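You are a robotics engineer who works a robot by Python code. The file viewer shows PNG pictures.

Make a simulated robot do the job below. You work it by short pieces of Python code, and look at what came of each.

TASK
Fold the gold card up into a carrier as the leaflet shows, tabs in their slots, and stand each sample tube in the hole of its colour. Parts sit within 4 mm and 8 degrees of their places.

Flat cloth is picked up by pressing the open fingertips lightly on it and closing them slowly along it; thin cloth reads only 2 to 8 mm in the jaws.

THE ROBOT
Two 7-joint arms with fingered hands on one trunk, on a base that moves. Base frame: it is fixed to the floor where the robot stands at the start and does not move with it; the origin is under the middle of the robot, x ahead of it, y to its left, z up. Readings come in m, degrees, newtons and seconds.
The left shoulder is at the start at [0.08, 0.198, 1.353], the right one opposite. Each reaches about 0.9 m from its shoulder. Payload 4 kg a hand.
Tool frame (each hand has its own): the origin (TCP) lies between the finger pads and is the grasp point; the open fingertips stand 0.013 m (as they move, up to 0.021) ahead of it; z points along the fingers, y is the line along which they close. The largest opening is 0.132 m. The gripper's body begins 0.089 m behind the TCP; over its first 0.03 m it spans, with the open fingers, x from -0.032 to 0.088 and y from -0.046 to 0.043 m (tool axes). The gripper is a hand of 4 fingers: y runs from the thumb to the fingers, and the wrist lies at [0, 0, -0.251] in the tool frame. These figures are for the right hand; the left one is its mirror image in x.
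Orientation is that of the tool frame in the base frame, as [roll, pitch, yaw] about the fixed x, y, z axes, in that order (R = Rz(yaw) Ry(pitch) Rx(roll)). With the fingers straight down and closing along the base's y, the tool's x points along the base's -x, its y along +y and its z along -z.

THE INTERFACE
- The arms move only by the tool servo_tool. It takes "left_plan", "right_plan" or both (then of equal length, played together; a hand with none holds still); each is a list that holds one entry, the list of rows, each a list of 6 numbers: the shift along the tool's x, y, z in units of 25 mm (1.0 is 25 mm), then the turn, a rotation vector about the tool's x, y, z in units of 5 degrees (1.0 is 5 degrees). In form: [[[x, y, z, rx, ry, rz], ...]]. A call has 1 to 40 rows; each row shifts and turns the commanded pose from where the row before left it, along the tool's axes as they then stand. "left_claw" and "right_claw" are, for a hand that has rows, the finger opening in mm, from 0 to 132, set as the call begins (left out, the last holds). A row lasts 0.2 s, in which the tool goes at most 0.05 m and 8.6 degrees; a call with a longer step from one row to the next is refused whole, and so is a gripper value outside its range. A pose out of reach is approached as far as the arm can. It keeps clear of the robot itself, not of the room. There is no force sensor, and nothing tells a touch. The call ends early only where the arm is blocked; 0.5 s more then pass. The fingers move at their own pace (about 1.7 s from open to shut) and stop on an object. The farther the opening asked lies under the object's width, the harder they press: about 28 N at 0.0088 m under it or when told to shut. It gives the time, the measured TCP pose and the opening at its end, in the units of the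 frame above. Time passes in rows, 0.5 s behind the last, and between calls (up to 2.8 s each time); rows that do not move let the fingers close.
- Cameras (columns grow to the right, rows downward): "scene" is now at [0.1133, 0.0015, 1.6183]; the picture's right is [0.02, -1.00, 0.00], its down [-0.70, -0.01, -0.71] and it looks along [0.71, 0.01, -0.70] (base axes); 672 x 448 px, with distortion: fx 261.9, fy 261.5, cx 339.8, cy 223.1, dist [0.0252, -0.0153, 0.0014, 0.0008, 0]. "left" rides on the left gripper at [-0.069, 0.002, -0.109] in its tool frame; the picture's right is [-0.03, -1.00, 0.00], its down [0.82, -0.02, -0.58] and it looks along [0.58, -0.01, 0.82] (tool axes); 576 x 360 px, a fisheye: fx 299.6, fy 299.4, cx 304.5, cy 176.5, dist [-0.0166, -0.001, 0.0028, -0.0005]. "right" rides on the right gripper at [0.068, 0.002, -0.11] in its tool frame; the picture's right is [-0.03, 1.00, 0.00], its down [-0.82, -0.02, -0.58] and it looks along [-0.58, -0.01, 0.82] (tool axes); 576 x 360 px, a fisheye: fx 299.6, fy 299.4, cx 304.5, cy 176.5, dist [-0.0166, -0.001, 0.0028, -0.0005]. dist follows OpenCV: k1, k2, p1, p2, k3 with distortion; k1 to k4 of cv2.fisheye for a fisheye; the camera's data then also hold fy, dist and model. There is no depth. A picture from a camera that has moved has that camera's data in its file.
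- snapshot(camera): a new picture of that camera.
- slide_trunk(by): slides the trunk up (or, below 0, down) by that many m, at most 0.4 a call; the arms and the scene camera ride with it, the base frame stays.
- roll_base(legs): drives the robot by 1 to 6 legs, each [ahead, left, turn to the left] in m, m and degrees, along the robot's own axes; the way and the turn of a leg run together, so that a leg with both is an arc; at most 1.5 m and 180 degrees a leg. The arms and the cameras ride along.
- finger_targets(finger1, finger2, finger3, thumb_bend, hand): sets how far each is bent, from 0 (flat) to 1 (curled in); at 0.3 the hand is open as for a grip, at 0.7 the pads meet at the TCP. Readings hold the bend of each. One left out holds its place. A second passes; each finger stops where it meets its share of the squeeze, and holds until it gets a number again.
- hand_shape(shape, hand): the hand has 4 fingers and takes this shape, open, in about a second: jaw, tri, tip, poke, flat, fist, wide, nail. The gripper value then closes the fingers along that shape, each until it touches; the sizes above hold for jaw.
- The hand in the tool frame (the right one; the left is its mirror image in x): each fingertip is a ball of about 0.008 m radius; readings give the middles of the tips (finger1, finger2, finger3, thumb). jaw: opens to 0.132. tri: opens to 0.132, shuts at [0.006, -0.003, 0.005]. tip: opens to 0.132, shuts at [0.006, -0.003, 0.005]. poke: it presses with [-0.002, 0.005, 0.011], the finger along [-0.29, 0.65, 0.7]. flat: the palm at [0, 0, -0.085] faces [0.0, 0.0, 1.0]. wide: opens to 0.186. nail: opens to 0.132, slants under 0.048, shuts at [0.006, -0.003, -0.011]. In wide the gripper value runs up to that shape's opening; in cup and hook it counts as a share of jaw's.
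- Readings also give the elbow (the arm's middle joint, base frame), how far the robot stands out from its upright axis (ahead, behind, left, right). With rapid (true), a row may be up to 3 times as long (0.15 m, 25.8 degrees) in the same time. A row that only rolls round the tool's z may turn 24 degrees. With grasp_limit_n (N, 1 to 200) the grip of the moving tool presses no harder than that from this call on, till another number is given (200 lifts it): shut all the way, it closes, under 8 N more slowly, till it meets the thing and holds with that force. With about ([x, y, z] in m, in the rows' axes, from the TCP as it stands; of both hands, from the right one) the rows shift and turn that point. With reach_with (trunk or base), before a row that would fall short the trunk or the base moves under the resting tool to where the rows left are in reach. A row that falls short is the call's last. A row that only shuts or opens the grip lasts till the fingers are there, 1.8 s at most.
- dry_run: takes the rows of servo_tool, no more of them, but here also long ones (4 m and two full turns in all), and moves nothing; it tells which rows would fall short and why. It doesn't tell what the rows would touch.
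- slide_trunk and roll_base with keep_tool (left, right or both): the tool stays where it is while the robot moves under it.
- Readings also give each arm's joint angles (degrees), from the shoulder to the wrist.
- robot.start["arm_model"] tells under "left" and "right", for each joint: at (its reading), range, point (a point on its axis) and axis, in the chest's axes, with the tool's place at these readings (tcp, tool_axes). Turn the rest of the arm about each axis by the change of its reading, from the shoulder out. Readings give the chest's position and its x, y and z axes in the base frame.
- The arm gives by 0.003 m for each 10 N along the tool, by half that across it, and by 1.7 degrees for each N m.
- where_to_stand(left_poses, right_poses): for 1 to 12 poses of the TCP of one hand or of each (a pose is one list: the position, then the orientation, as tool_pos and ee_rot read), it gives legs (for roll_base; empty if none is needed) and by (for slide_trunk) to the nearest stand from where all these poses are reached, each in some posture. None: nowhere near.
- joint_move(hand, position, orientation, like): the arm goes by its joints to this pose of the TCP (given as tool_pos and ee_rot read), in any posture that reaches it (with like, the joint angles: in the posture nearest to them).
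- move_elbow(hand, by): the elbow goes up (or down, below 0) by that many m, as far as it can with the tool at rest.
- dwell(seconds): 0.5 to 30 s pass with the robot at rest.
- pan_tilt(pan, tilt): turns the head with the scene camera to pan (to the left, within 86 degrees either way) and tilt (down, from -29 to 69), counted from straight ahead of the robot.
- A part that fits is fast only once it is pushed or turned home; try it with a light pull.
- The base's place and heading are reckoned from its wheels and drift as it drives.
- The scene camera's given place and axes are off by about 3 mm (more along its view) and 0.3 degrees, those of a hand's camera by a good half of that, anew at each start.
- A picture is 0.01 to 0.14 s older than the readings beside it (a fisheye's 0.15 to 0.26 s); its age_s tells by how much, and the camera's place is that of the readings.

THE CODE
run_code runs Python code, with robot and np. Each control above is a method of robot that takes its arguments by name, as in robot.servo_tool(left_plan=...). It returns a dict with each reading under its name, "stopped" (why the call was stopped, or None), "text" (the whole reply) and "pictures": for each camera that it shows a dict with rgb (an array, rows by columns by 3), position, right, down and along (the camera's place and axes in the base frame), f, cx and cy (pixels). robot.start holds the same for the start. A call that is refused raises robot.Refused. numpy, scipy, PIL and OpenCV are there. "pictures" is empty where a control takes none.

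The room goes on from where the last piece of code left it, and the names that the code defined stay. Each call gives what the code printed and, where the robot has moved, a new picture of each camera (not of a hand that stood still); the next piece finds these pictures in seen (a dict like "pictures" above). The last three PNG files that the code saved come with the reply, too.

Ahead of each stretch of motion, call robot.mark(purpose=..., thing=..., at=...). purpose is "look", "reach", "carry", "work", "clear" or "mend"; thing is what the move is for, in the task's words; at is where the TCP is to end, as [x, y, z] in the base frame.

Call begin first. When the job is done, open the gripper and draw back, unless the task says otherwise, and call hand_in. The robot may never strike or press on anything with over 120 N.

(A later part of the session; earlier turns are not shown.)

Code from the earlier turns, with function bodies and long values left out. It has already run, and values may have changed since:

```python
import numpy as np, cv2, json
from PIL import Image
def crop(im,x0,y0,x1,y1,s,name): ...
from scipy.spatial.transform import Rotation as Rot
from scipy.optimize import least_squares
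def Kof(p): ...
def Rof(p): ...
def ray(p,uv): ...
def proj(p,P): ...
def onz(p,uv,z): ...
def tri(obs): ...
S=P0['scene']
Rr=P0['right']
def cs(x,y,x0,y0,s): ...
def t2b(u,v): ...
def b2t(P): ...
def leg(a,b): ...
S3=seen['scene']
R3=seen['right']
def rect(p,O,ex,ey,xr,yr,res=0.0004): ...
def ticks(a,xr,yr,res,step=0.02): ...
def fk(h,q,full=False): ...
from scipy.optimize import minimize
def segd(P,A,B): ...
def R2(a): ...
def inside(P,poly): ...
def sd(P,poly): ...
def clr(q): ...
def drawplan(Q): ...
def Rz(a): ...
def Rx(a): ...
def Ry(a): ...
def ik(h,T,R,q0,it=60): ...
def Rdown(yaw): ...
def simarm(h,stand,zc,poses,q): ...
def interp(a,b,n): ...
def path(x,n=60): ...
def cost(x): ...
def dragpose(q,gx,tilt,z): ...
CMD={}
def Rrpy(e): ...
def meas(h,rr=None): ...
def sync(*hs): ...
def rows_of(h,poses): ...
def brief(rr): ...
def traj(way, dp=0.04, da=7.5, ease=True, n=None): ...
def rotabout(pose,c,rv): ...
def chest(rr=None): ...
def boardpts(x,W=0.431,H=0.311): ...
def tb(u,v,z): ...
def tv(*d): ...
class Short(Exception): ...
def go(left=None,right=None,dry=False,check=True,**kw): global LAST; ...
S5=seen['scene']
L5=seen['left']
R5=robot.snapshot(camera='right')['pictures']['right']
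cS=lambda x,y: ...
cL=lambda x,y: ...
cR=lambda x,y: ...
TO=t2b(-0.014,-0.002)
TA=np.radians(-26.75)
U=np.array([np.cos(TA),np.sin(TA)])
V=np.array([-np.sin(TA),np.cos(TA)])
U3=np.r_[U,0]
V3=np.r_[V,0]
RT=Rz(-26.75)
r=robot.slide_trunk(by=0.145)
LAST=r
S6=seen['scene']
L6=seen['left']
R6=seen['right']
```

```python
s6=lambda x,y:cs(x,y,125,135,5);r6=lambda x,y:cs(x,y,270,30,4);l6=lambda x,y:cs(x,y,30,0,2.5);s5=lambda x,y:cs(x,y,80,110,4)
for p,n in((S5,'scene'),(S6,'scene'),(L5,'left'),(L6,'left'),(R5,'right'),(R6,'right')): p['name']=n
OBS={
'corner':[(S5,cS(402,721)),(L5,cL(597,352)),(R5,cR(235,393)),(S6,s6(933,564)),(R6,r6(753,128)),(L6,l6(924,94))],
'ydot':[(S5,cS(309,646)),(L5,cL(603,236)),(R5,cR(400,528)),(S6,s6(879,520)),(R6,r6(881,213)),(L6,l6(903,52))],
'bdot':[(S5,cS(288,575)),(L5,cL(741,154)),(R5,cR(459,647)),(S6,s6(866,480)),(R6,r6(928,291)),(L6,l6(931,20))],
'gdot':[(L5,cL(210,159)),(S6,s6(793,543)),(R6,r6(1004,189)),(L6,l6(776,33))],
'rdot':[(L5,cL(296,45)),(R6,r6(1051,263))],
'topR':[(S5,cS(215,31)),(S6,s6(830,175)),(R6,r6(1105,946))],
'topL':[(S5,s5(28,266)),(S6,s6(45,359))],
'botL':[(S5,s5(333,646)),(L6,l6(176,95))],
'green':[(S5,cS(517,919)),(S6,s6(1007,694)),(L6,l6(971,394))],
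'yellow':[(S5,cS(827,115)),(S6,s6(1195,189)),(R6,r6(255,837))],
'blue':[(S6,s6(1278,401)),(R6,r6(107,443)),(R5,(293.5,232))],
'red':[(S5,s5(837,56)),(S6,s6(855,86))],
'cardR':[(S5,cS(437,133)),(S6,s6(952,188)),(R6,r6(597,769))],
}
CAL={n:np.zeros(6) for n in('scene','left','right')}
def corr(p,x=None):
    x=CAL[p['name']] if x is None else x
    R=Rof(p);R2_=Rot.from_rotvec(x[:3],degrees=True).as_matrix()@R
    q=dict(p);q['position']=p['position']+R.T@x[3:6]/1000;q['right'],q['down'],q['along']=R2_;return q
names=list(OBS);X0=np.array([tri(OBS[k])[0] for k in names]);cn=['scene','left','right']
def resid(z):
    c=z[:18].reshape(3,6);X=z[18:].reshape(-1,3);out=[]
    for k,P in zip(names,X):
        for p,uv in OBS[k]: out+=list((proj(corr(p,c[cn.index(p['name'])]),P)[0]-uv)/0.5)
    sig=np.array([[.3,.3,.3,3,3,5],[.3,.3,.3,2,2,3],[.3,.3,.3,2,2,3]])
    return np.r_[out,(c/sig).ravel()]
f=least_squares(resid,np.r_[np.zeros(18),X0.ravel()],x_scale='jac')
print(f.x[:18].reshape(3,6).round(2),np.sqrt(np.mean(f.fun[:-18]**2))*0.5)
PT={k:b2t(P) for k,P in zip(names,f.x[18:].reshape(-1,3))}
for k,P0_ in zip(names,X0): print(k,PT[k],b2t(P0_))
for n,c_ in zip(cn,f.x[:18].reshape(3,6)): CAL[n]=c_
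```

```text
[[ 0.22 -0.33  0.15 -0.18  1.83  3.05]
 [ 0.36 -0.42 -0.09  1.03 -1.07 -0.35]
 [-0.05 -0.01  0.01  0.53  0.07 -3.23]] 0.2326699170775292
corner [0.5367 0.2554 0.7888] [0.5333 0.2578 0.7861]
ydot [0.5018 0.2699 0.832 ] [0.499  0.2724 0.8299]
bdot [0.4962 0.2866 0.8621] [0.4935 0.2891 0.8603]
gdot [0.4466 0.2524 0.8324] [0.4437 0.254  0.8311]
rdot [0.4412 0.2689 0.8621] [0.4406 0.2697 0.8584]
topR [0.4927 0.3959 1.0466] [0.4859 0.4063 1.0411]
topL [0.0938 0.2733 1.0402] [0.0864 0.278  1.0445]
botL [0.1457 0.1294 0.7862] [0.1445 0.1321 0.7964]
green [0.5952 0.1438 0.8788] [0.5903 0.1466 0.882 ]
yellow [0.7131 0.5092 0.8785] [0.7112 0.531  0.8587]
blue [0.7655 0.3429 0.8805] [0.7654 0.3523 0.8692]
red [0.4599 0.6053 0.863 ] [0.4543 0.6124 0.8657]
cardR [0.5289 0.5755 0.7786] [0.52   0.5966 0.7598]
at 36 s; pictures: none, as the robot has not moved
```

```python
ZT=0.778
def C(p,n):
    p=dict(p);p['name']=n;return corr(p)
Sc,Rrc,S3c,R3c=C(S,'scene'),C(Rr,'right'),C(S3,'scene'),C(R3,'right')
for a,b in [((463,248),(970,725)),((555,432),(873,494)),((616,347),(752,619))]:
    print('start tri',tri([(Sc,cs(*a,240,200,5)),(Rrc,cs(*b,150,100,4))]))
cor=onz(Rrc,cs(265,162,150,100,4),ZT)[0];e2=onz(Sc,(468,156),ZT)[0];ang=np.degrees(np.arctan2(*(e2-cor)[1::-1]));print(cor,e2,ang)
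for nm,P in (('foot front-left',onz(Rrc,cs(417,355,150,100,4),ZT+.004)),('foot rear-left',onz(Rrc,cs(873,494,150,100,4),ZT+.004)),('top L',onz(Sc,(366.3,243),1.045)),('top R',onz(Sc,(406.3,169.6),1.045))):
    print(nm,(P[0]-cor)[:2]@R2(ang))
L6c,S6c,R6c=corr(L6),corr(S6),corr(R6)
E=onz(L6c,[l6(41,254),l6(600,433),l6(49,35)],ZT);print(b2t(E))
print(b2t(onz(S6c,[(493,172),(516,281),(270,328),(420,331),s6(600,167),s6(1300,180)],ZT)))
```

```text
start tri (array([0.8065, 0.0414, 0.7779]), [array([-0.5,  0.4]), array([-0.9,  0.8])])
start tri (array([ 0.6327, -0.0322,  0.7799]), [array([-0.5,  0.5]), array([-1.1,  1.2])])
start tri (array([ 0.7083, -0.0788,  0.7799]), [array([-0.8,  0.5]), array([-1.7,  1.2])])
[ 0.4754 -0.2457  0.778 ] [ 1.569  -0.7658  0.778 ] -25.432831586672155
foot front-left [0.0521 0.0725]
foot rear-left [0.0458 0.2592]
top L [0.0479 0.2177]
top R [0.4712 0.2226]
[[ 0.0262 -0.0065  0.778 ]
 [ 0.4539 -0.0099  0.778 ]
 [ 0.0256  0.1499  0.778 ]]
[[ 1.2395  0.595   0.778 ]
 [ 1.224   0.1604  0.778 ]
 [ 0.425  -0.0065  0.778 ]
 [ 0.8897 -0.0034  0.778 ]
 [ 0.2446  0.5866  0.778 ]
 [ 0.8075  0.5904  0.778 ]]
at 36 s; pictures: none, as the robot has not moved
```

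```python
def TP_(u,v,z,R): return (tb(u,v,z),RT@R)
def show(h,poses,q=None,every=1):
    c=np.array(LAST['chest position']);Rc=np.array(LAST['chest axes']).T
    q=np.array(LAST[h+'_joint angles'] if q is None else q,float)
    for i,(T,R) in enumerate(poses):
        q,e=ik(h,Rc.T@(T-c),Rc.T@R,q)
        if i%every==0 or i==len(poses)-1:
            pts=b2t(fk(h,q,True)[2]@Rc.T+c);print(b2t(T).round(3),q.round(0),round(e,4),pts[3].round(2),pts[5].round(2))
    return q
print(b2t(CMD['left'][0]))
gp=np.array([0.328,0.345])+0.010*np.array([0.307,-0.952])
w1=TP_(0.365,0.25,1.072,Rz(10)@Rx(8)@Rdown(165))
w2=TP_(*gp,1.072,Rz(18)@Rx(5)@Rdown(180))
w3=TP_(*gp,1.032,Rz(18)@Rx(-5)@Rdown(180))
w4=TP_(0.321,0.204,1.032,Rx(-5)@Rdown(180))
pl=traj([CMD['left'],w1,w2]);show('left',pl+traj([w2,w3,w4]),every=2)
go(left=pl+traj([w2,w3,w4]),dry=True)
```

```text
[0.4206 0.1922 1.0575]
[0.417 0.195 1.058] [   5.  -65.   88.   92.  117.  153. -137.] 0.0001 [ 0.45 -0.1   1.21] [0.41 0.19 1.31]
[0.405 0.209 1.062] [   8.  -61.   87.   92.  118.  153. -124.] 0.0 [ 0.45 -0.09  1.21] [0.4  0.2  1.31]
[0.392 0.222 1.065] [  10.  -57.   84.   92.  118.  153. -112.] 0.0 [ 0.45 -0.08  1.2 ] [0.39 0.2  1.32]
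[0.38  0.235 1.068] [  12.  -52.   82.   92.  117.  154. -100.] 0.0 [ 0.44 -0.07  1.19] [0.38 0.21 1.32]
[0.367 0.248 1.071] [ 13. -48.  79.  92. 115. 155. -88.] 0.0 [ 0.44 -0.05  1.18] [0.37 0.21 1.32]
[0.347 0.295 1.072] [ 14. -34.  78.  78. 112. 157. -76.] 0.0 [0.43 0.   1.19] [0.35 0.27 1.32]
[0.331 0.335 1.072] [ 14. -21.  74.  68. 111. 158. -67.] 0.0 [0.41 0.05 1.19] [0.34 0.31 1.32]
[0.331 0.333 1.032] [ 15. -15.  73.  53. 110. 159. -68.] 0.0 [0.41 0.07 1.2 ] [0.32 0.35 1.28]
[0.325 0.259 1.032] [ 18. -36.  85.  63. 110. 159. -82.] 0.0001 [0.42 0.   1.2 ] [0.32 0.28 1.28]
[0.321 0.204 1.032] [ 22. -51.  88.  74. 110. 157. -92.] 0.0 [ 0.44 -0.05  1.2 ] [0.32 0.23 1.28]
left hand would fall short: row 2, 3, 4, 5, 6, 7, 18, 19 (row 2: the arm would meet the robot's body; short by 0.008 m and 6.0 degrees; no clear posture reaches the last pose from here; it does with the base 0.0 m ahead and 0.1 to the left; it does with the tool turned by [13.0, -7.0, 0.0] degrees about the base axes; with reach_with the robot looks for a place from which the rows are in reach)
left fingertips at the last pose, as now bent (base frame): [[0.801, -0.267, 1.034], [0.833, -0.283, 1.034], [0.9, -0.151, 1.021], [0.867, -0.134, 1.021]]
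at 36 s; pictures: scene
```

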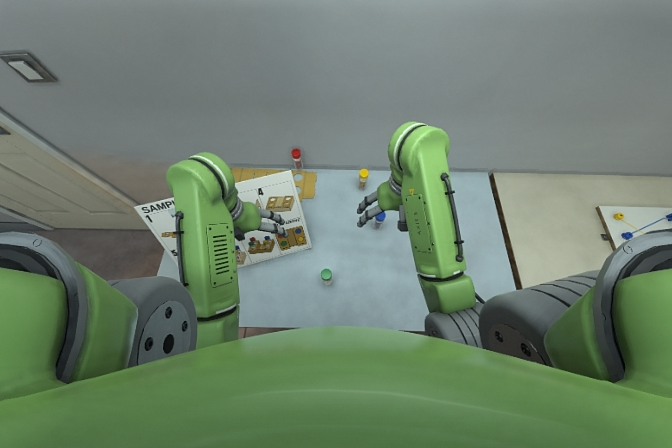

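```python
def after(rr):
    global LAST
    LAST=rr;sync();brief(rr);print('  base',rr['robot x, y, heading'],b2t(np.array(rr['chest position'])))
    if rr['stopped']: raise Short(rr['stopped'])
robot.mark(purpose="mend",thing="leaflet",at=w2[0].tolist())
after(robot.roll_base(legs=[[0,0.09,0]]))
print(b2t(CMD['left'][0]))
w1=TP_(0.331,0.25,1.072,Rz(10)@Rx(8)@Rdown(165))
pl=traj([CMD['left'],w1,w2]);
rr=go(left=pl+traj([w2,w3,w4]),dry=True)
```

```text
t 37.8 stopped None
  left pos [ 0.8488 -0.2257  1.058 ] err mm [0. 0. 0.] deg [0. 0. 0.] w 0.1313 q [4.8, -65.1, 87.4, 93.0, 116.9, 153.4, -139.7]
  right pos [ 1.1747 -0.3243  1.0721] err mm [0. 0. 0.] deg [0. 0. 0.] w 0.132 q [-13.8, -50.3, 91.4, 76.7, 106.7, 163.0, 30.5]
  base [0.906, -0.6052, 64.8] [ 0.5455 -0.1218  1.4237]
[0.3274 0.1888 1.058 ]
every row is in reach
left fingertips at the last pose, as now bent (base frame): [[0.804, -0.267, 1.033], [0.836, -0.284, 1.033], [0.902, -0.152, 1.02], [0.869, -0.135, 1.021]]
at 38 s; pictures: scene, right, left
```

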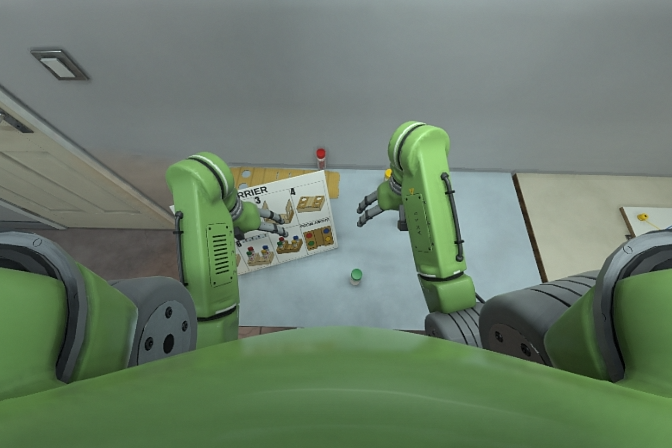

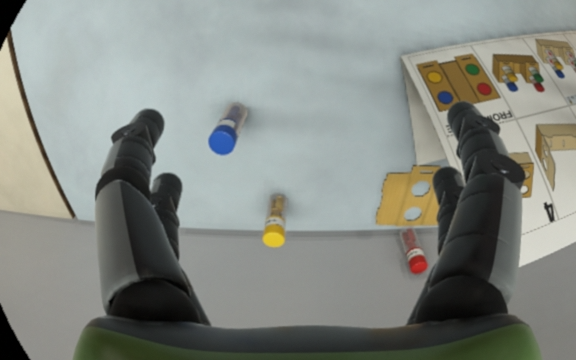

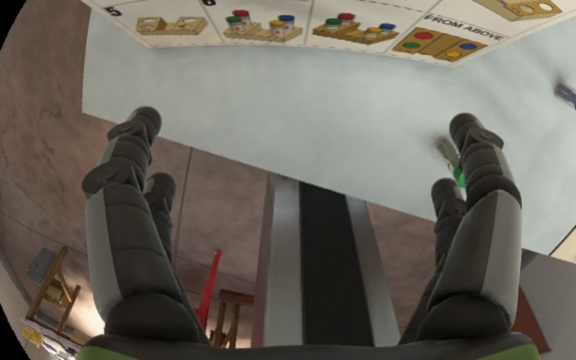

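```python
def cams():
    return {n:C(p,n) for n,p in seen.items()}
K7=cams()
print(b2t(onz(K7['left'],[(451,67),(148,48)],0.787)),b2t(onz(K7['scene'],[(325.5,169.5)],1.045)),b2t(onz(K7['scene'],[(338,247)],0.788)),b2t(onz(K7['left'],[(82,112)],ZT)))
robot.mark(purpose="mend",thing="leaflet",at=w2[0].tolist())
r=go(left=pl,left_claw=76)
```

```text
[[0.5346 0.2559 0.787 ]
 [0.1373 0.1288 0.787 ]] [[0.4968 0.3984 1.045 ]] [[0.5367 0.2566 0.788 ]] [[ 0.0233 -0.0074  0.778 ]]
t 40.9 stopped None
  left pos [ 0.9226 -0.0968  1.0728] err mm [ 4.5 -0.5  0.8] deg [0.1 0.1 0.1] w 0.0753 q [-0.3, -26.3, 77.9, 67.6, 114.3, 152.4, -47.8]
  right pos [ 1.1795 -0.3264  1.073 ] err mm [ 4.8 -2.1  0.9] deg [ 0.1  0.2 -0. ] w 0.132 q [-13.9, -49.0, 88.0, 78.5, 107.7, 161.9, 31.6]
NOTE ["left joints allow a turn about the tool's z of: [130.0, -230.0]"]
at 41 s; pictures: scene, right, left
```

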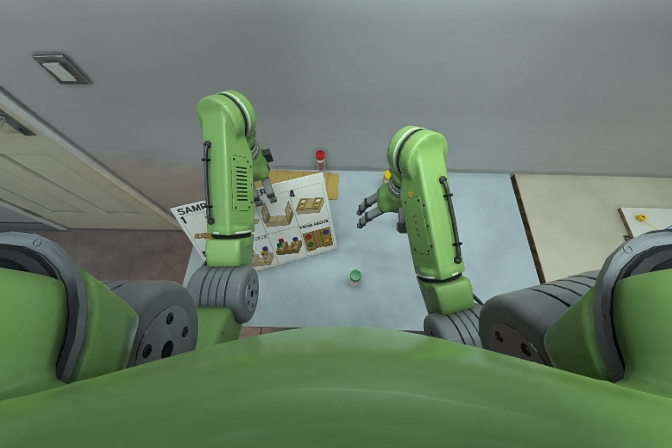

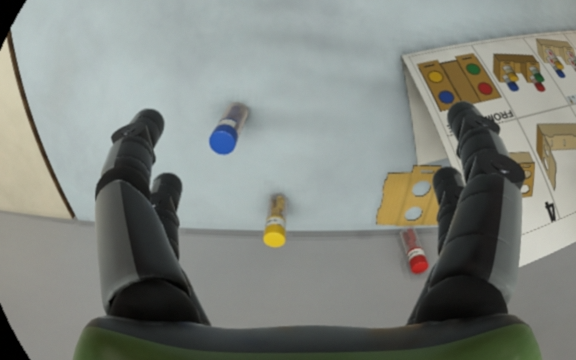

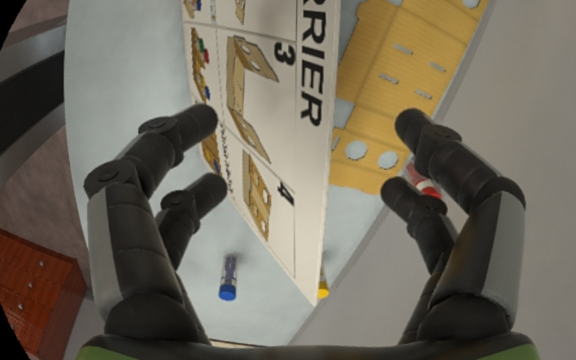

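```python
sync();K8=cams()
print(tri([(K8['left'],(316.5,304)),(K8['scene'],(325,172)),(K8['right'],(520.5,266))]))
E=b2t(onz(K8['left'],[(340,20),(337,90),(330.5,170),(316.5,304)],1.045));print(E)
k=np.polyfit(E[:,0],E[:,1],1);ang=np.degrees(np.arctan(k[0]));print(ang)
gp=np.array([0.331,np.polyval(k,0.331)])+0.011*np.array([0.307,-0.952]);print(gp,b2t(CMD['left'][0]))
w3=TP_(*gp,1.030,Rz(18)@Rx(-8)@Rdown(180))
pl=traj([CMD['left'],w3],dp=0.015,da=4)
w4=TP_(0.323,0.203,1.030,Rx(-8)@Rdown(180))
rr=go(left=pl+traj([w3,w4]),dry=True)
```

```text
(array([ 1.0735, -0.1171,  1.0557]), [array([-17. ,   2.1]), array([-7.5,  0.7]), array([-18. ,  12.5])])
[[0.2759 0.3368 1.045 ]
 [0.3084 0.3482 1.045 ]
 [0.3529 0.3629 1.045 ]
 [0.4904 0.4079 1.045 ]]
18.26506025564871
[0.3344 0.3449] [0.3353 0.3371 1.0728]
every row is in reach
left fingertips at the last pose, as now bent (base frame): [[0.813, -0.243, 1.031], [0.845, -0.26, 1.03], [0.886, -0.178, 1.018], [0.854, -0.162, 1.018]]
at 41 s; pictures: scene
```

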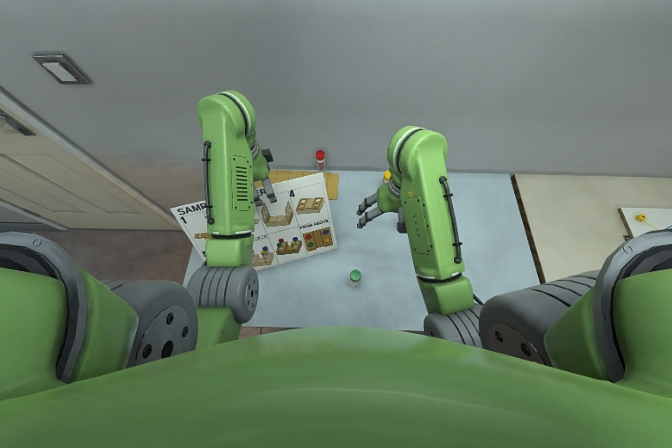

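```python
gp=gp+np.array([0.001,-0.003])
w3=TP_(*gp,1.030,Rz(18)@Rx(-8)@Rdown(180))
robot.mark(purpose="mend",thing="leaflet",at=w3[0].tolist())
r=go(left=traj([CMD['left'],w3],dp=0.015,da=4),left_claw=50)
r=go(left=[w3],left_claw=0,grasp_limit_n=20)
print(r['left_fingertips'])
```

```text
t 43.0 stopped None
  left pos [ 0.9239 -0.0918  1.0296] err mm [-1.   0.7 -0.4] deg [ 0.1 -0.2  0.1] w 0.0492 q [2.2, -16.0, 78.6, 44.1, 119.0, 151.7, -48.2]
  right pos [ 1.1787 -0.3274  1.0741] err mm [-0.8 -1.   1.1] deg [0. 0. 0.] w 0.132 q [-13.9, -49.4, 89.0, 78.0, 107.4, 162.2, 31.2]
NOTE ["left joints allow a turn about the tool's z of: [130.0, -230.0]"]
t 45.3 stopped None
  left pos [ 0.9239 -0.0923  1.0294] err mm [-1.   0.2 -0.6] deg [-0.2 -0.1 -0.1] w 0.0002 q [2.2, -16.0, 78.6, 43.9, 118.9, 151.8, -48.2]
  right pos [ 1.1788 -0.3274  1.074 ] err mm [-0.7 -1.   1. ] deg [0. 0. 0.] w 0.132 q [-13.9, -49.4, 89.0, 78.0, 107.4, 162.2, 31.2]
NOTE ["left joints allow a turn about the tool's z of: [130.0, -230.0]"]
[[-0.0183, 0.0074, 0.0047], [0.0178, 0.0089, 0.0045], [0.0182, -0.0064, 0.0051], [-0.018, -0.0064, 0.0049]]
at 45 s; pictures: scene, left
```

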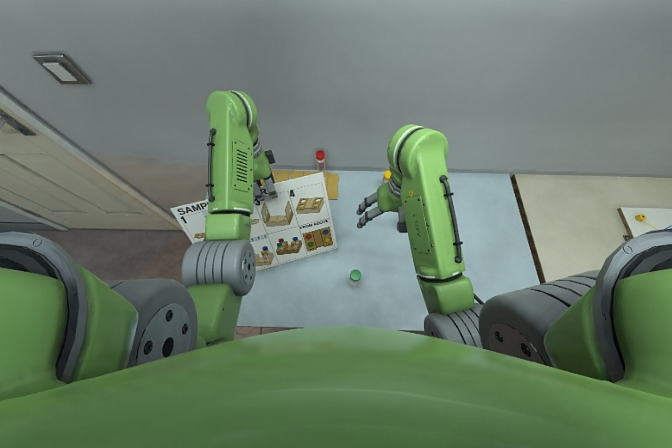

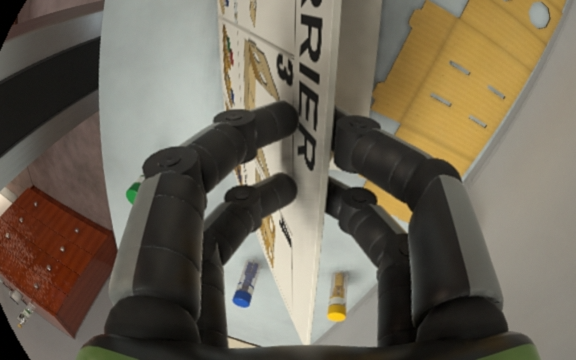

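```python
w4=TP_(0.325,0.203,1.030,Rx(-8)@Rdown(180))
wm=interp(w3,w4,3)[0]
robot.mark(purpose="mend",thing="leaflet",at=w4[0].tolist())
r=go(left=traj([w3,wm],dp=0.012,da=2))
print(r['left_fingertips'])
```

```text
t 46.7 stopped None
  left pos [ 0.8999 -0.1314  1.031 ] err mm [-1.   0.9  1. ] deg [-0.3  0.1 -0. ] w 0.0002 q [2.7, -30.4, 87.8, 49.0, 117.3, 152.6, -55.9]
  right pos [ 1.1791 -0.3278  1.074 ] err mm [-0.4 -1.4  1. ] deg [0. 0. 0.] w 0.132 q [-13.9, -49.3, 89.0, 77.9, 107.4, 162.2, 31.2]
NOTE ["left joints allow a turn about the tool's z of: [120.0, -230.0]"]
[[-0.0183, 0.0074, 0.0047], [0.0183, 0.0069, 0.0034], [0.0182, -0.0064, 0.0051], [-0.018, -0.0064, 0.0049]]
at 47 s; pictures: scene, left
```

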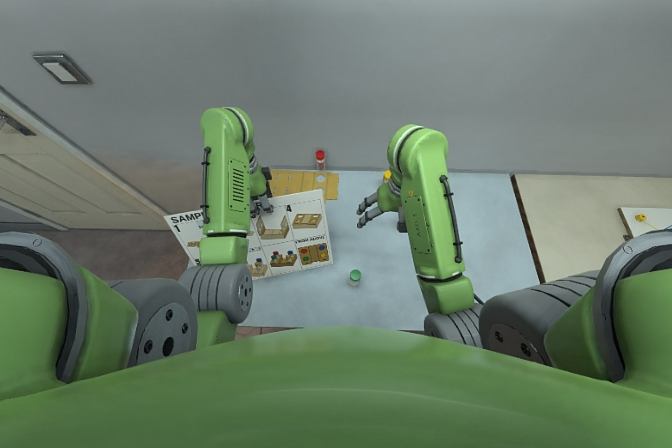

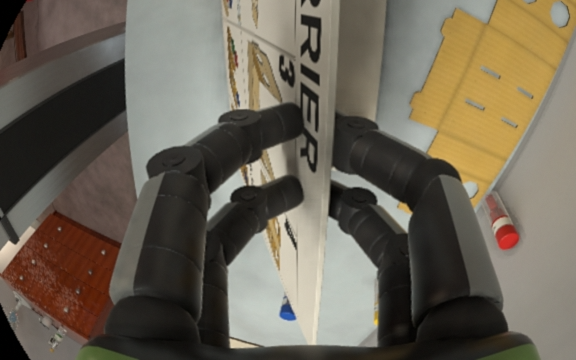

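```python
r=go(left=traj([wm,w4],dp=0.014,da=2.2))
K9={n:C(robot.snapshot(camera=n)['pictures'][n],n) for n in('scene','left','right')}
crop(K9['scene']['rgb'],130,140,400,330,5,'a.png')
```

```text
t 48.7 stopped None
  left pos [ 0.8524 -0.2106  1.0293] err mm [-0.7  1.3 -0.7] deg [-0.2  0.   0. ] w 0.0002 q [4.0, -57.0, 93.0, 72.1, 111.0, 157.5, -73.9]
  right pos [ 1.1791 -0.3279  1.0742] err mm [-0.4 -1.5  1.2] deg [0. 0. 0.] w 0.132 q [-13.8, -50.5, 91.9, 76.5, 106.5, 163.2, 30.3]
NOTE ["left joints allow a turn about the tool's z of: [100.0, -250.0]"]
at 49 s; pictures: scene, left, a.png
```

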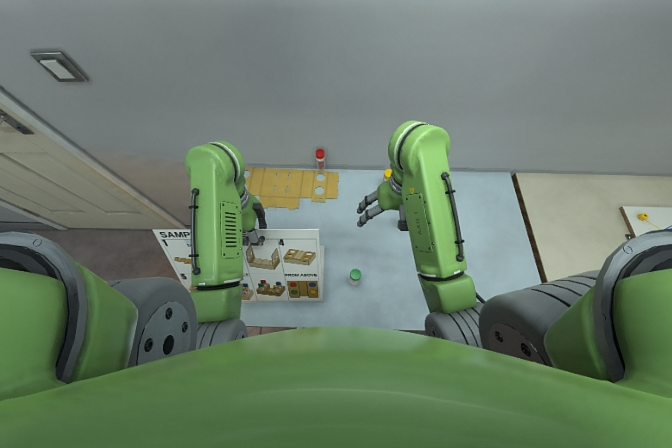

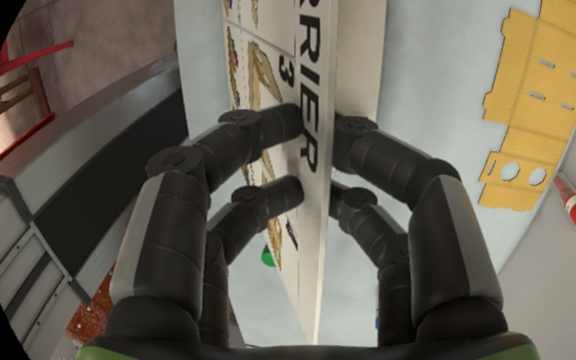

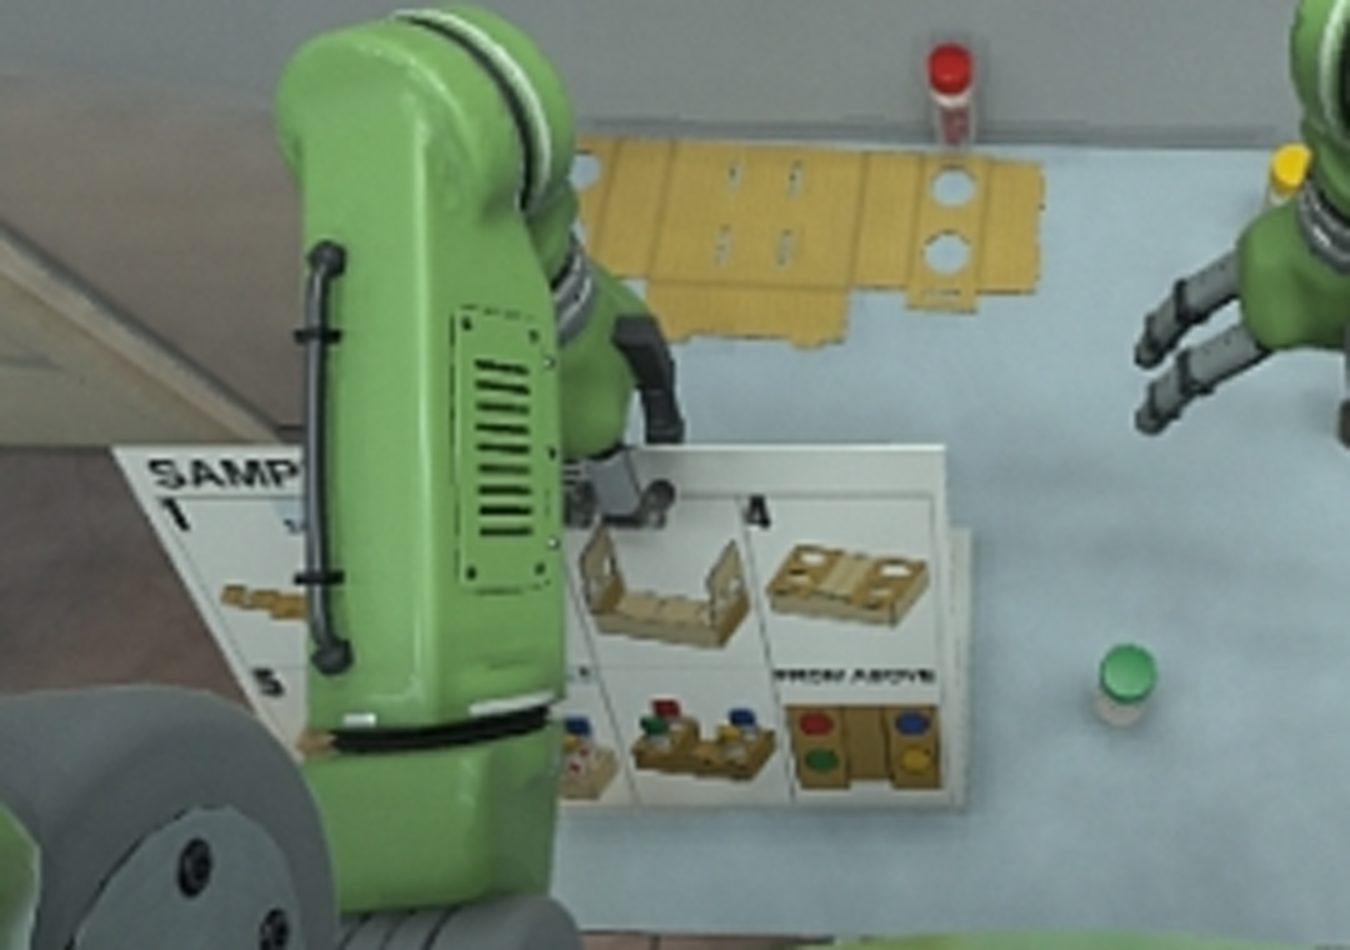

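```python
c9=lambda x,y:cs(x,y,130,140,5);Sx=K9['scene']
print('top',b2t(onz(Sx,[c9(110,446),c9(946,446)],1.045)),'want (0.074,0.213),(0.497,0.215)')
print('foot',b2t(onz(Sx,[c9(964,806),c9(971,531)],0.784)),'want (0.499,0.066),(0.494,0.253)')
print('edge',b2t(onz(Sx,[c9(580,931),c9(800,933),c9(1200,143),c9(600,135)],ZT)))
print('tubes',b2t(onz(Sx,[c9(950,59),c9(1291,160),c9(1128,670)],0.879)))
print('holes',b2t(onz(Sx,[c9(953,186),c9(945,252)],ZT+.001)))
xr=(0.04,0.62);yr=(0.36,0.66)
Image.fromarray(np.vstack([ticks(rect(K9[n],[*TO,ZT+.001],U3,V3,xr,yr,0.00045),xr,yr,0.00045) for n in('scene','left')])).save('a.png')
crop(K9['right']['rgb'],340,140,576,300,5,'b.png')
```

```text
top [[0.0739 0.208  1.045 ]
 [0.4925 0.2188 1.045 ]] want (0.074,0.213),(0.497,0.215)
foot [[0.4948 0.0755 0.784 ]
 [0.49   0.2617 0.784 ]] want (0.499,0.066),(0.494,0.253)
edge [[ 0.2595 -0.0041  0.778 ]
 [ 0.3962 -0.0023  0.778 ]
 [ 0.6585  0.5991  0.778 ]
 [ 0.1737  0.5925  0.778 ]]
tubes [[0.4628 0.596  0.879 ]
 [0.7103 0.5138 0.879 ]
 [0.5947 0.1447 0.879 ]]
holes [[0.4611 0.5516 0.779 ]
 [0.4583 0.4908 0.779 ]]
at 49 s; pictures: a.png, b.png
```

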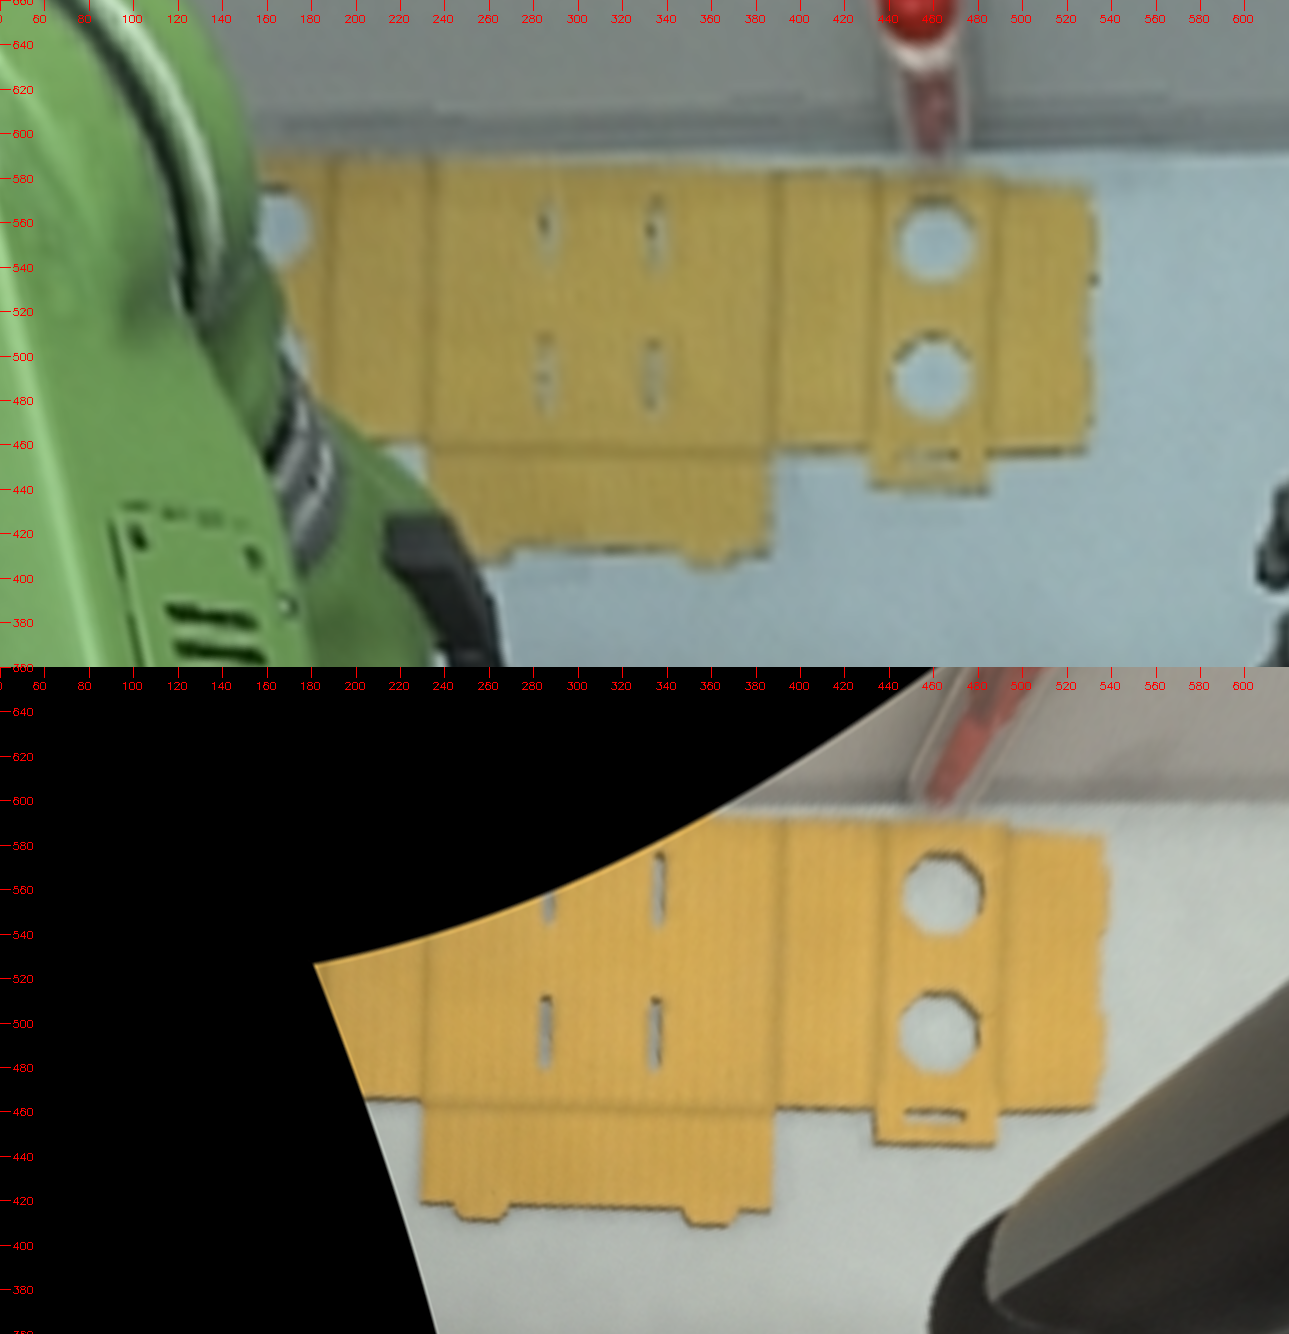

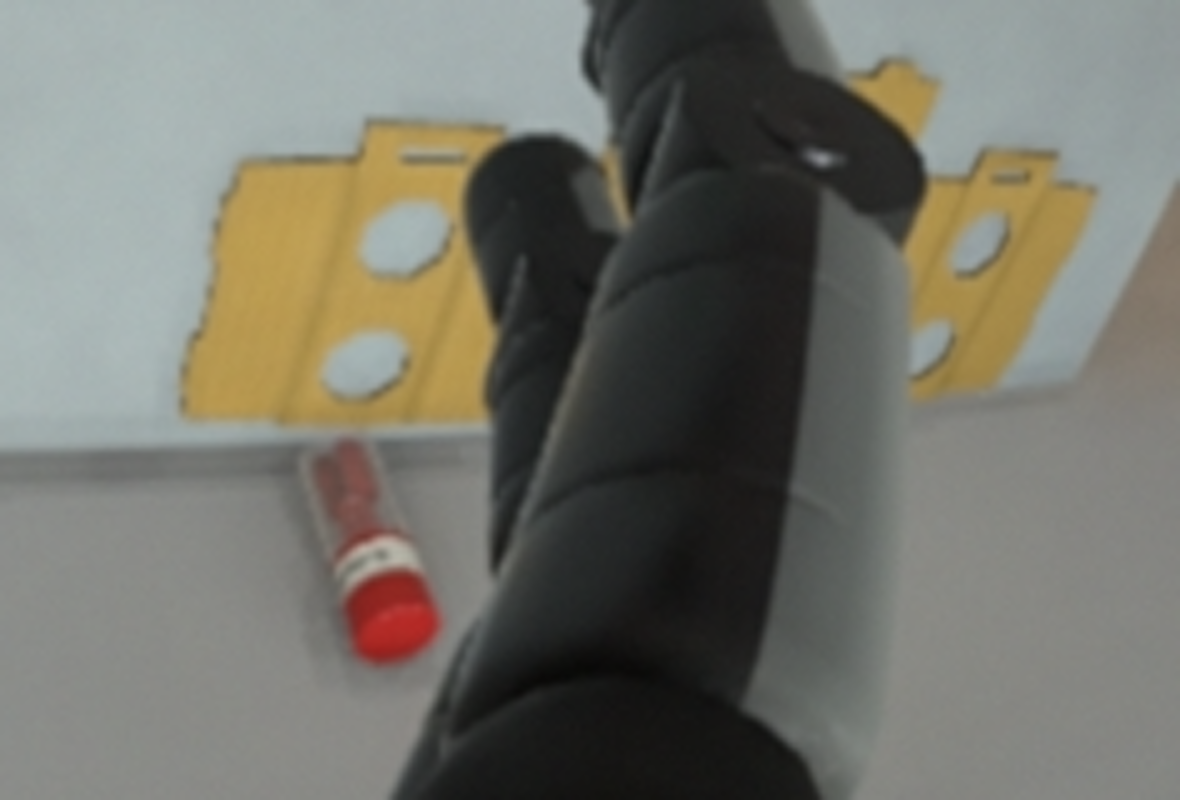

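```python
u1=TP_(0.325,0.208,1.074,Rx(2)@Rdown(180))
shL=b2t(np.array(LAST['chest position'])+np.array(LAST['chest axes']).T@[0.0786,0.1976,0]);print(shL)
def arcpose(a,rad,z): 
    return TP_(shL[0]-rad*np.sin(np.radians(a)),shL[1]+rad*np.cos(np.radians(a)),z,Rz(a*0.3)@Rdown(180))
wayL=[u1,arcpose(10,0.33,1.074),arcpose(22,0.42,1.074),arcpose(45,0.45,1.07),arcpose(72,0.45,1.06)]
plL=traj([CMD['left'],u1],dp=0.02)+traj(wayL)
show('left',plL,every=3);rr=go(left=plL,dry=True)
card=np.array([(-226,64),(226,64),(226,-64),(180,-64),(180,-79),(124,-79),(124,-64),(80,-64),(80,-109),(63,-116),(-63,-116),(-80,-109),(-80,-64),(-124,-64),(-124,-79),(-180,-79),(-180,-64),(-226,-64)])/1000.
TP=np.array([(0.463,0.604),(0.711,0.513),(0.766,0.344),(0.595,0.145)])
leaf=np.array([(0.076,0.065),(0.496,0.075),(0.491,0.264),(0.072,0.254)])
def clr(q):
    c=card@R2(q[2]).T+q[:2]
    return np.r_[sd(TP,c)-0.015,min(sd(leaf,c).min(),sd(c,leaf).min()),0.612-c[:,1].max()]
q0=np.array([0.312,0.49,-1.3]);q1=np.array([0.925,0.037,0.])
x0=np.array([[0.43,0.43,-16/200],[0.55,0.365,-32/200],[0.66,0.29,-36/200],[0.77,0.215,-35/200],[0.87,0.13,-23/200]]).ravel()
res=minimize(cost,x0,method='BFGS',options=dict(maxiter=60))
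Q=path(res.x);print(np.c_[Q,[clr(q) for q in Q]][::4].round(3));drawplan(Q[::3])
```

```text
[ 0.3518 -0.0483  1.4256]
[0.325 0.204 1.037] [  4. -58.  92.  76. 112. 157. -73.] 0.0 [ 0.35 -0.07  1.22] [0.33 0.23 1.29]
[0.325 0.208 1.074] [  5. -62.  90.  90. 114. 156. -73.] 0.0002 [ 0.36 -0.09  1.22] [0.33 0.2  1.33]
[0.276 0.288 1.074] [ 11. -38.  93.  60. 114. 155. -75.] 0.0001 [0.34 0.   1.23] [0.28 0.29 1.33]
[0.177 0.333 1.074] [ 23. -16.  85.  44. 119. 149. -78.] 0.0 [0.3  0.07 1.24] [0.18 0.33 1.32]
[0.071 0.287 1.071] [ 39. -11.  82.  40. 121. 146. -87.] 0.0 [0.26 0.06 1.24] [0.07 0.29 1.32]
[-0.006  0.206  1.066] [ 53. -10.  83.  39. 123. 144. -95.] 0.0 [0.24 0.03 1.24] [-0.01  0.21  1.32]
[-0.066  0.107  1.061] [  68.   -9.   81.   37.  125.  141. -103.] 0.0 [0.21 0.   1.24] [-0.07  0.11  1.31]
[-0.076  0.091  1.06 ] [  71.   -7.   81.   36.  126.  140. -105.] 0.0 [ 0.21 -0.    1.25] [-0.08  0.09  1.31]
left hand would fall short: row 6, 7, 8, 9, 10, 11, 12, 13, 14, 15, 16, 17, 18, 19, 20 (row 6: the arm would meet the robot's body; short by 0.032 m and 2.0 degrees; another posture of the arm reaches the last pose; with reach_with the robot looks for a place from which the rows are in reach)
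left fingertips at the last pose, as now bent (base frame): [[0.424, -0.136, 1.055], [0.46, -0.138, 1.056], [0.461, -0.124, 1.055], [0.425, -0.122, 1.055]]
[[  0.312   0.49   -1.3     0.038   0.157   0.227   0.267   0.111   0.053]
 [  0.332   0.481  -2.121   0.049   0.137   0.205   0.25    0.101   0.059]
 [  0.365   0.468  -6.41    0.067   0.1     0.172   0.217   0.084   0.055]
 [  0.422   0.448 -17.337   0.082   0.074   0.118   0.161   0.056   0.036]
 [  0.502   0.416 -32.412   0.059   0.115   0.024   0.094   0.02    0.021]
 [  0.589   0.364 -44.064   0.023   0.112   0.029   0.06    0.024   0.045]
 [  0.67    0.294 -47.12    0.127   0.1     0.025   0.025   0.047   0.109]
 [  0.741   0.22  -44.45    0.227   0.109   0.027   0.025   0.071   0.188]
 [  0.8     0.163 -40.278   0.306   0.146   0.037   0.052   0.095   0.254]
 [  0.846   0.125 -36.062   0.364   0.189   0.051   0.048   0.133   0.303]
 [  0.88    0.098 -31.257   0.406   0.228   0.072   0.046   0.16    0.342]
 [  0.902   0.077 -25.517   0.44    0.266   0.104   0.065   0.175   0.38 ]
 [  0.915   0.061 -19.087   0.469   0.303   0.14    0.089   0.184   0.417]
 [  0.921   0.05  -12.286   0.495   0.338   0.176   0.098   0.195   0.452]
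 [  0.924   0.042  -5.298   0.52    0.372   0.207   0.097   0.203   0.486]]
at 49 s; pictures: scene, a.png
```

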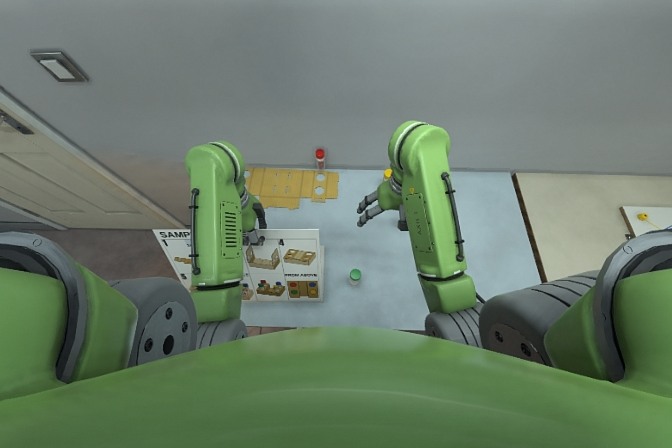

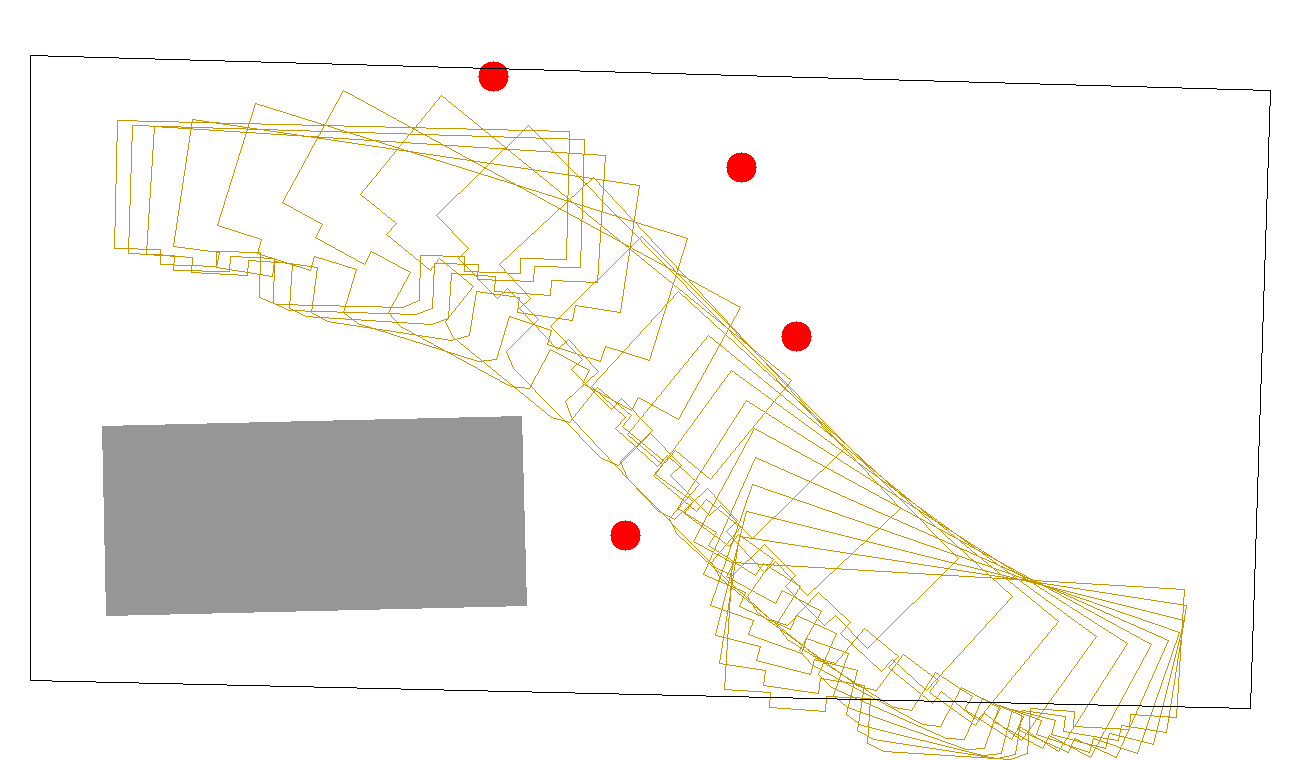

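```python
for wayL in ([u1,arcpose(4,0.36,1.074),arcpose(8,0.44,1.074),arcpose(25,0.47,1.074),arcpose(48,0.47,1.07),arcpose(70,0.47,1.06)],
             [u1,arcpose(3,0.36,1.074),arcpose(5,0.46,1.074),arcpose(25,0.51,1.074),arcpose(48,0.52,1.07),arcpose(70,0.52,1.06)]):
    plL=traj([CMD['left'],u1],dp=0.02)+traj(wayL)
    show('left',plL,every=4);rr=go(left=plL,dry=True)
```

```text
[0.325 0.204 1.037] [  4. -58.  92.  76. 112. 157. -73.] 0.0 [ 0.35 -0.07  1.22] [0.33 0.23 1.29]
[0.325 0.227 1.074] [  4. -58.  92.  83. 114. 155. -72.] 0.0 [ 0.35 -0.07  1.22] [0.33 0.22 1.33]
[0.297 0.374 1.074] [  6. -13.  83.  44. 119. 150. -67.] 0.0001 [0.33 0.08 1.24] [0.3  0.37 1.33]
[0.152 0.377 1.074] [ 24.   0.  75.  37. 122. 145. -75.] 0.0 [0.28 0.11 1.25] [0.15 0.38 1.33]
[0.028 0.285 1.071] [ 43.  -2.  77.  35. 124. 143. -87.] 0.0 [0.24 0.07 1.25] [0.03 0.29 1.32]
[-0.06   0.162  1.063] [ 62.  -3.  78.  34. 126. 140. -98.] 0.0 [0.21 0.03 1.25] [-0.06  0.16  1.31]
[-0.09   0.112  1.06 ] [  69.   -1.   76.   33.  127.  138. -102.] 0.0 [0.19 0.01 1.25] [-0.09  0.11  1.31]
every row is in reach
left fingertips at the last pose, as now bent (base frame): [[0.422, -0.11, 1.055], [0.457, -0.113, 1.056], [0.459, -0.099, 1.055], [0.423, -0.096, 1.055]]
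[0.325 0.204 1.037] [  4. -58.  92.  76. 112. 157. -73.] 0.0 [ 0.35 -0.07  1.22] [0.33 0.23 1.29]
[0.327 0.228 1.074] [  4. -58.  92.  83. 114. 155. -71.] 0.0 [ 0.35 -0.07  1.22] [0.33 0.22 1.33]
[0.318 0.383 1.074] [  3. -11.  81.  43. 119. 150. -65.] 0.0002 [0.34 0.09 1.24] [0.32 0.38 1.33]
[0.183 0.413 1.074] [ 19.   7.  68.  35. 124. 143. -71.] 0.0 [0.29 0.13 1.25] [0.18 0.41 1.33]
[0.045 0.353 1.072] [ 36.  11.  66.  32. 126. 140. -80.] 0.0 [0.23 0.11 1.26] [0.04 0.35 1.32]
[-0.066  0.247  1.067] [ 53.  13.  64.  30. 128. 137. -90.] 0.0 [0.18 0.07 1.26] [-0.07  0.25  1.32]
[-0.137  0.13   1.06 ] [ 69.  15.  62.  28. 130. 134. -99.] 0.0 [0.15 0.03 1.26] [-0.14  0.13  1.31]
every row is in reach
left fingertips at the last pose, as now bent (base frame): [[0.388, -0.074, 1.055], [0.424, -0.076, 1.056], [0.425, -0.062, 1.055], [0.389, -0.06, 1.055]]
at 49 s; pictures: scene
```

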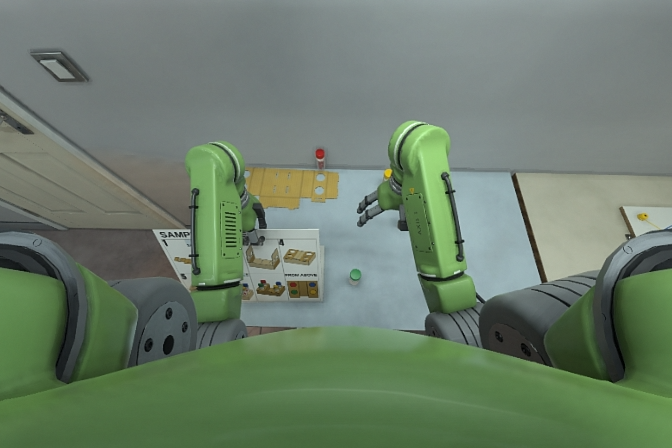

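```python
wayL=[u1,arcpose(4,0.36,1.076),arcpose(8,0.44,1.076),arcpose(25,0.47,1.076),arcpose(48,0.47,1.074),arcpose(70,0.47,1.065)]
robot.mark(purpose="clear",thing="leaflet",at=wayL[-1][0].tolist())
r=go(left=[CMD['left']],left_claw=60,grasp_limit_n=200)
r=go(left=traj([CMD['left'],u1],dp=0.02)+traj(wayL))
```

```text
t 50.5 stopped None
  left pos [ 0.852  -0.2107  1.0263] err mm [-1.1  1.2 -3.7] deg [-0.1 -0.  -0.1] w 0.0601 q [4.0, -56.5, 91.4, 73.1, 111.7, 156.7, -73.3]
  right pos [ 1.1789 -0.3275  1.0722] err mm [-0.6 -1.1 -0.8] deg [0. 0. 0.] w 0.132 q [-13.8, -50.1, 90.9, 77.0, 106.7, 162.9, 30.5]
NOTE ["left joints allow a turn about the tool's z of: [100.0, -250.0]"]
t 56.5 stopped None
  left pos [ 0.4393 -0.1031  1.0658] err mm [-2.5  3.   0.8] deg [ 0.   0.1 -0.2] w 0.0603 q [68.6, -0.7, 76.9, 32.2, 126.9, 138.8, -102.4]
  right pos [ 1.1783 -0.326   1.0716] err mm [-1.2  0.4 -1.4] deg [0. 0. 0.] w 0.132 q [-13.7, -49.5, 89.6, 77.5, 107.2, 162.5, 30.9]
NOTE ["left joints allow a turn about the tool's z of: [80.0, -290.0]"]
at 56 s; pictures: scene, left
```

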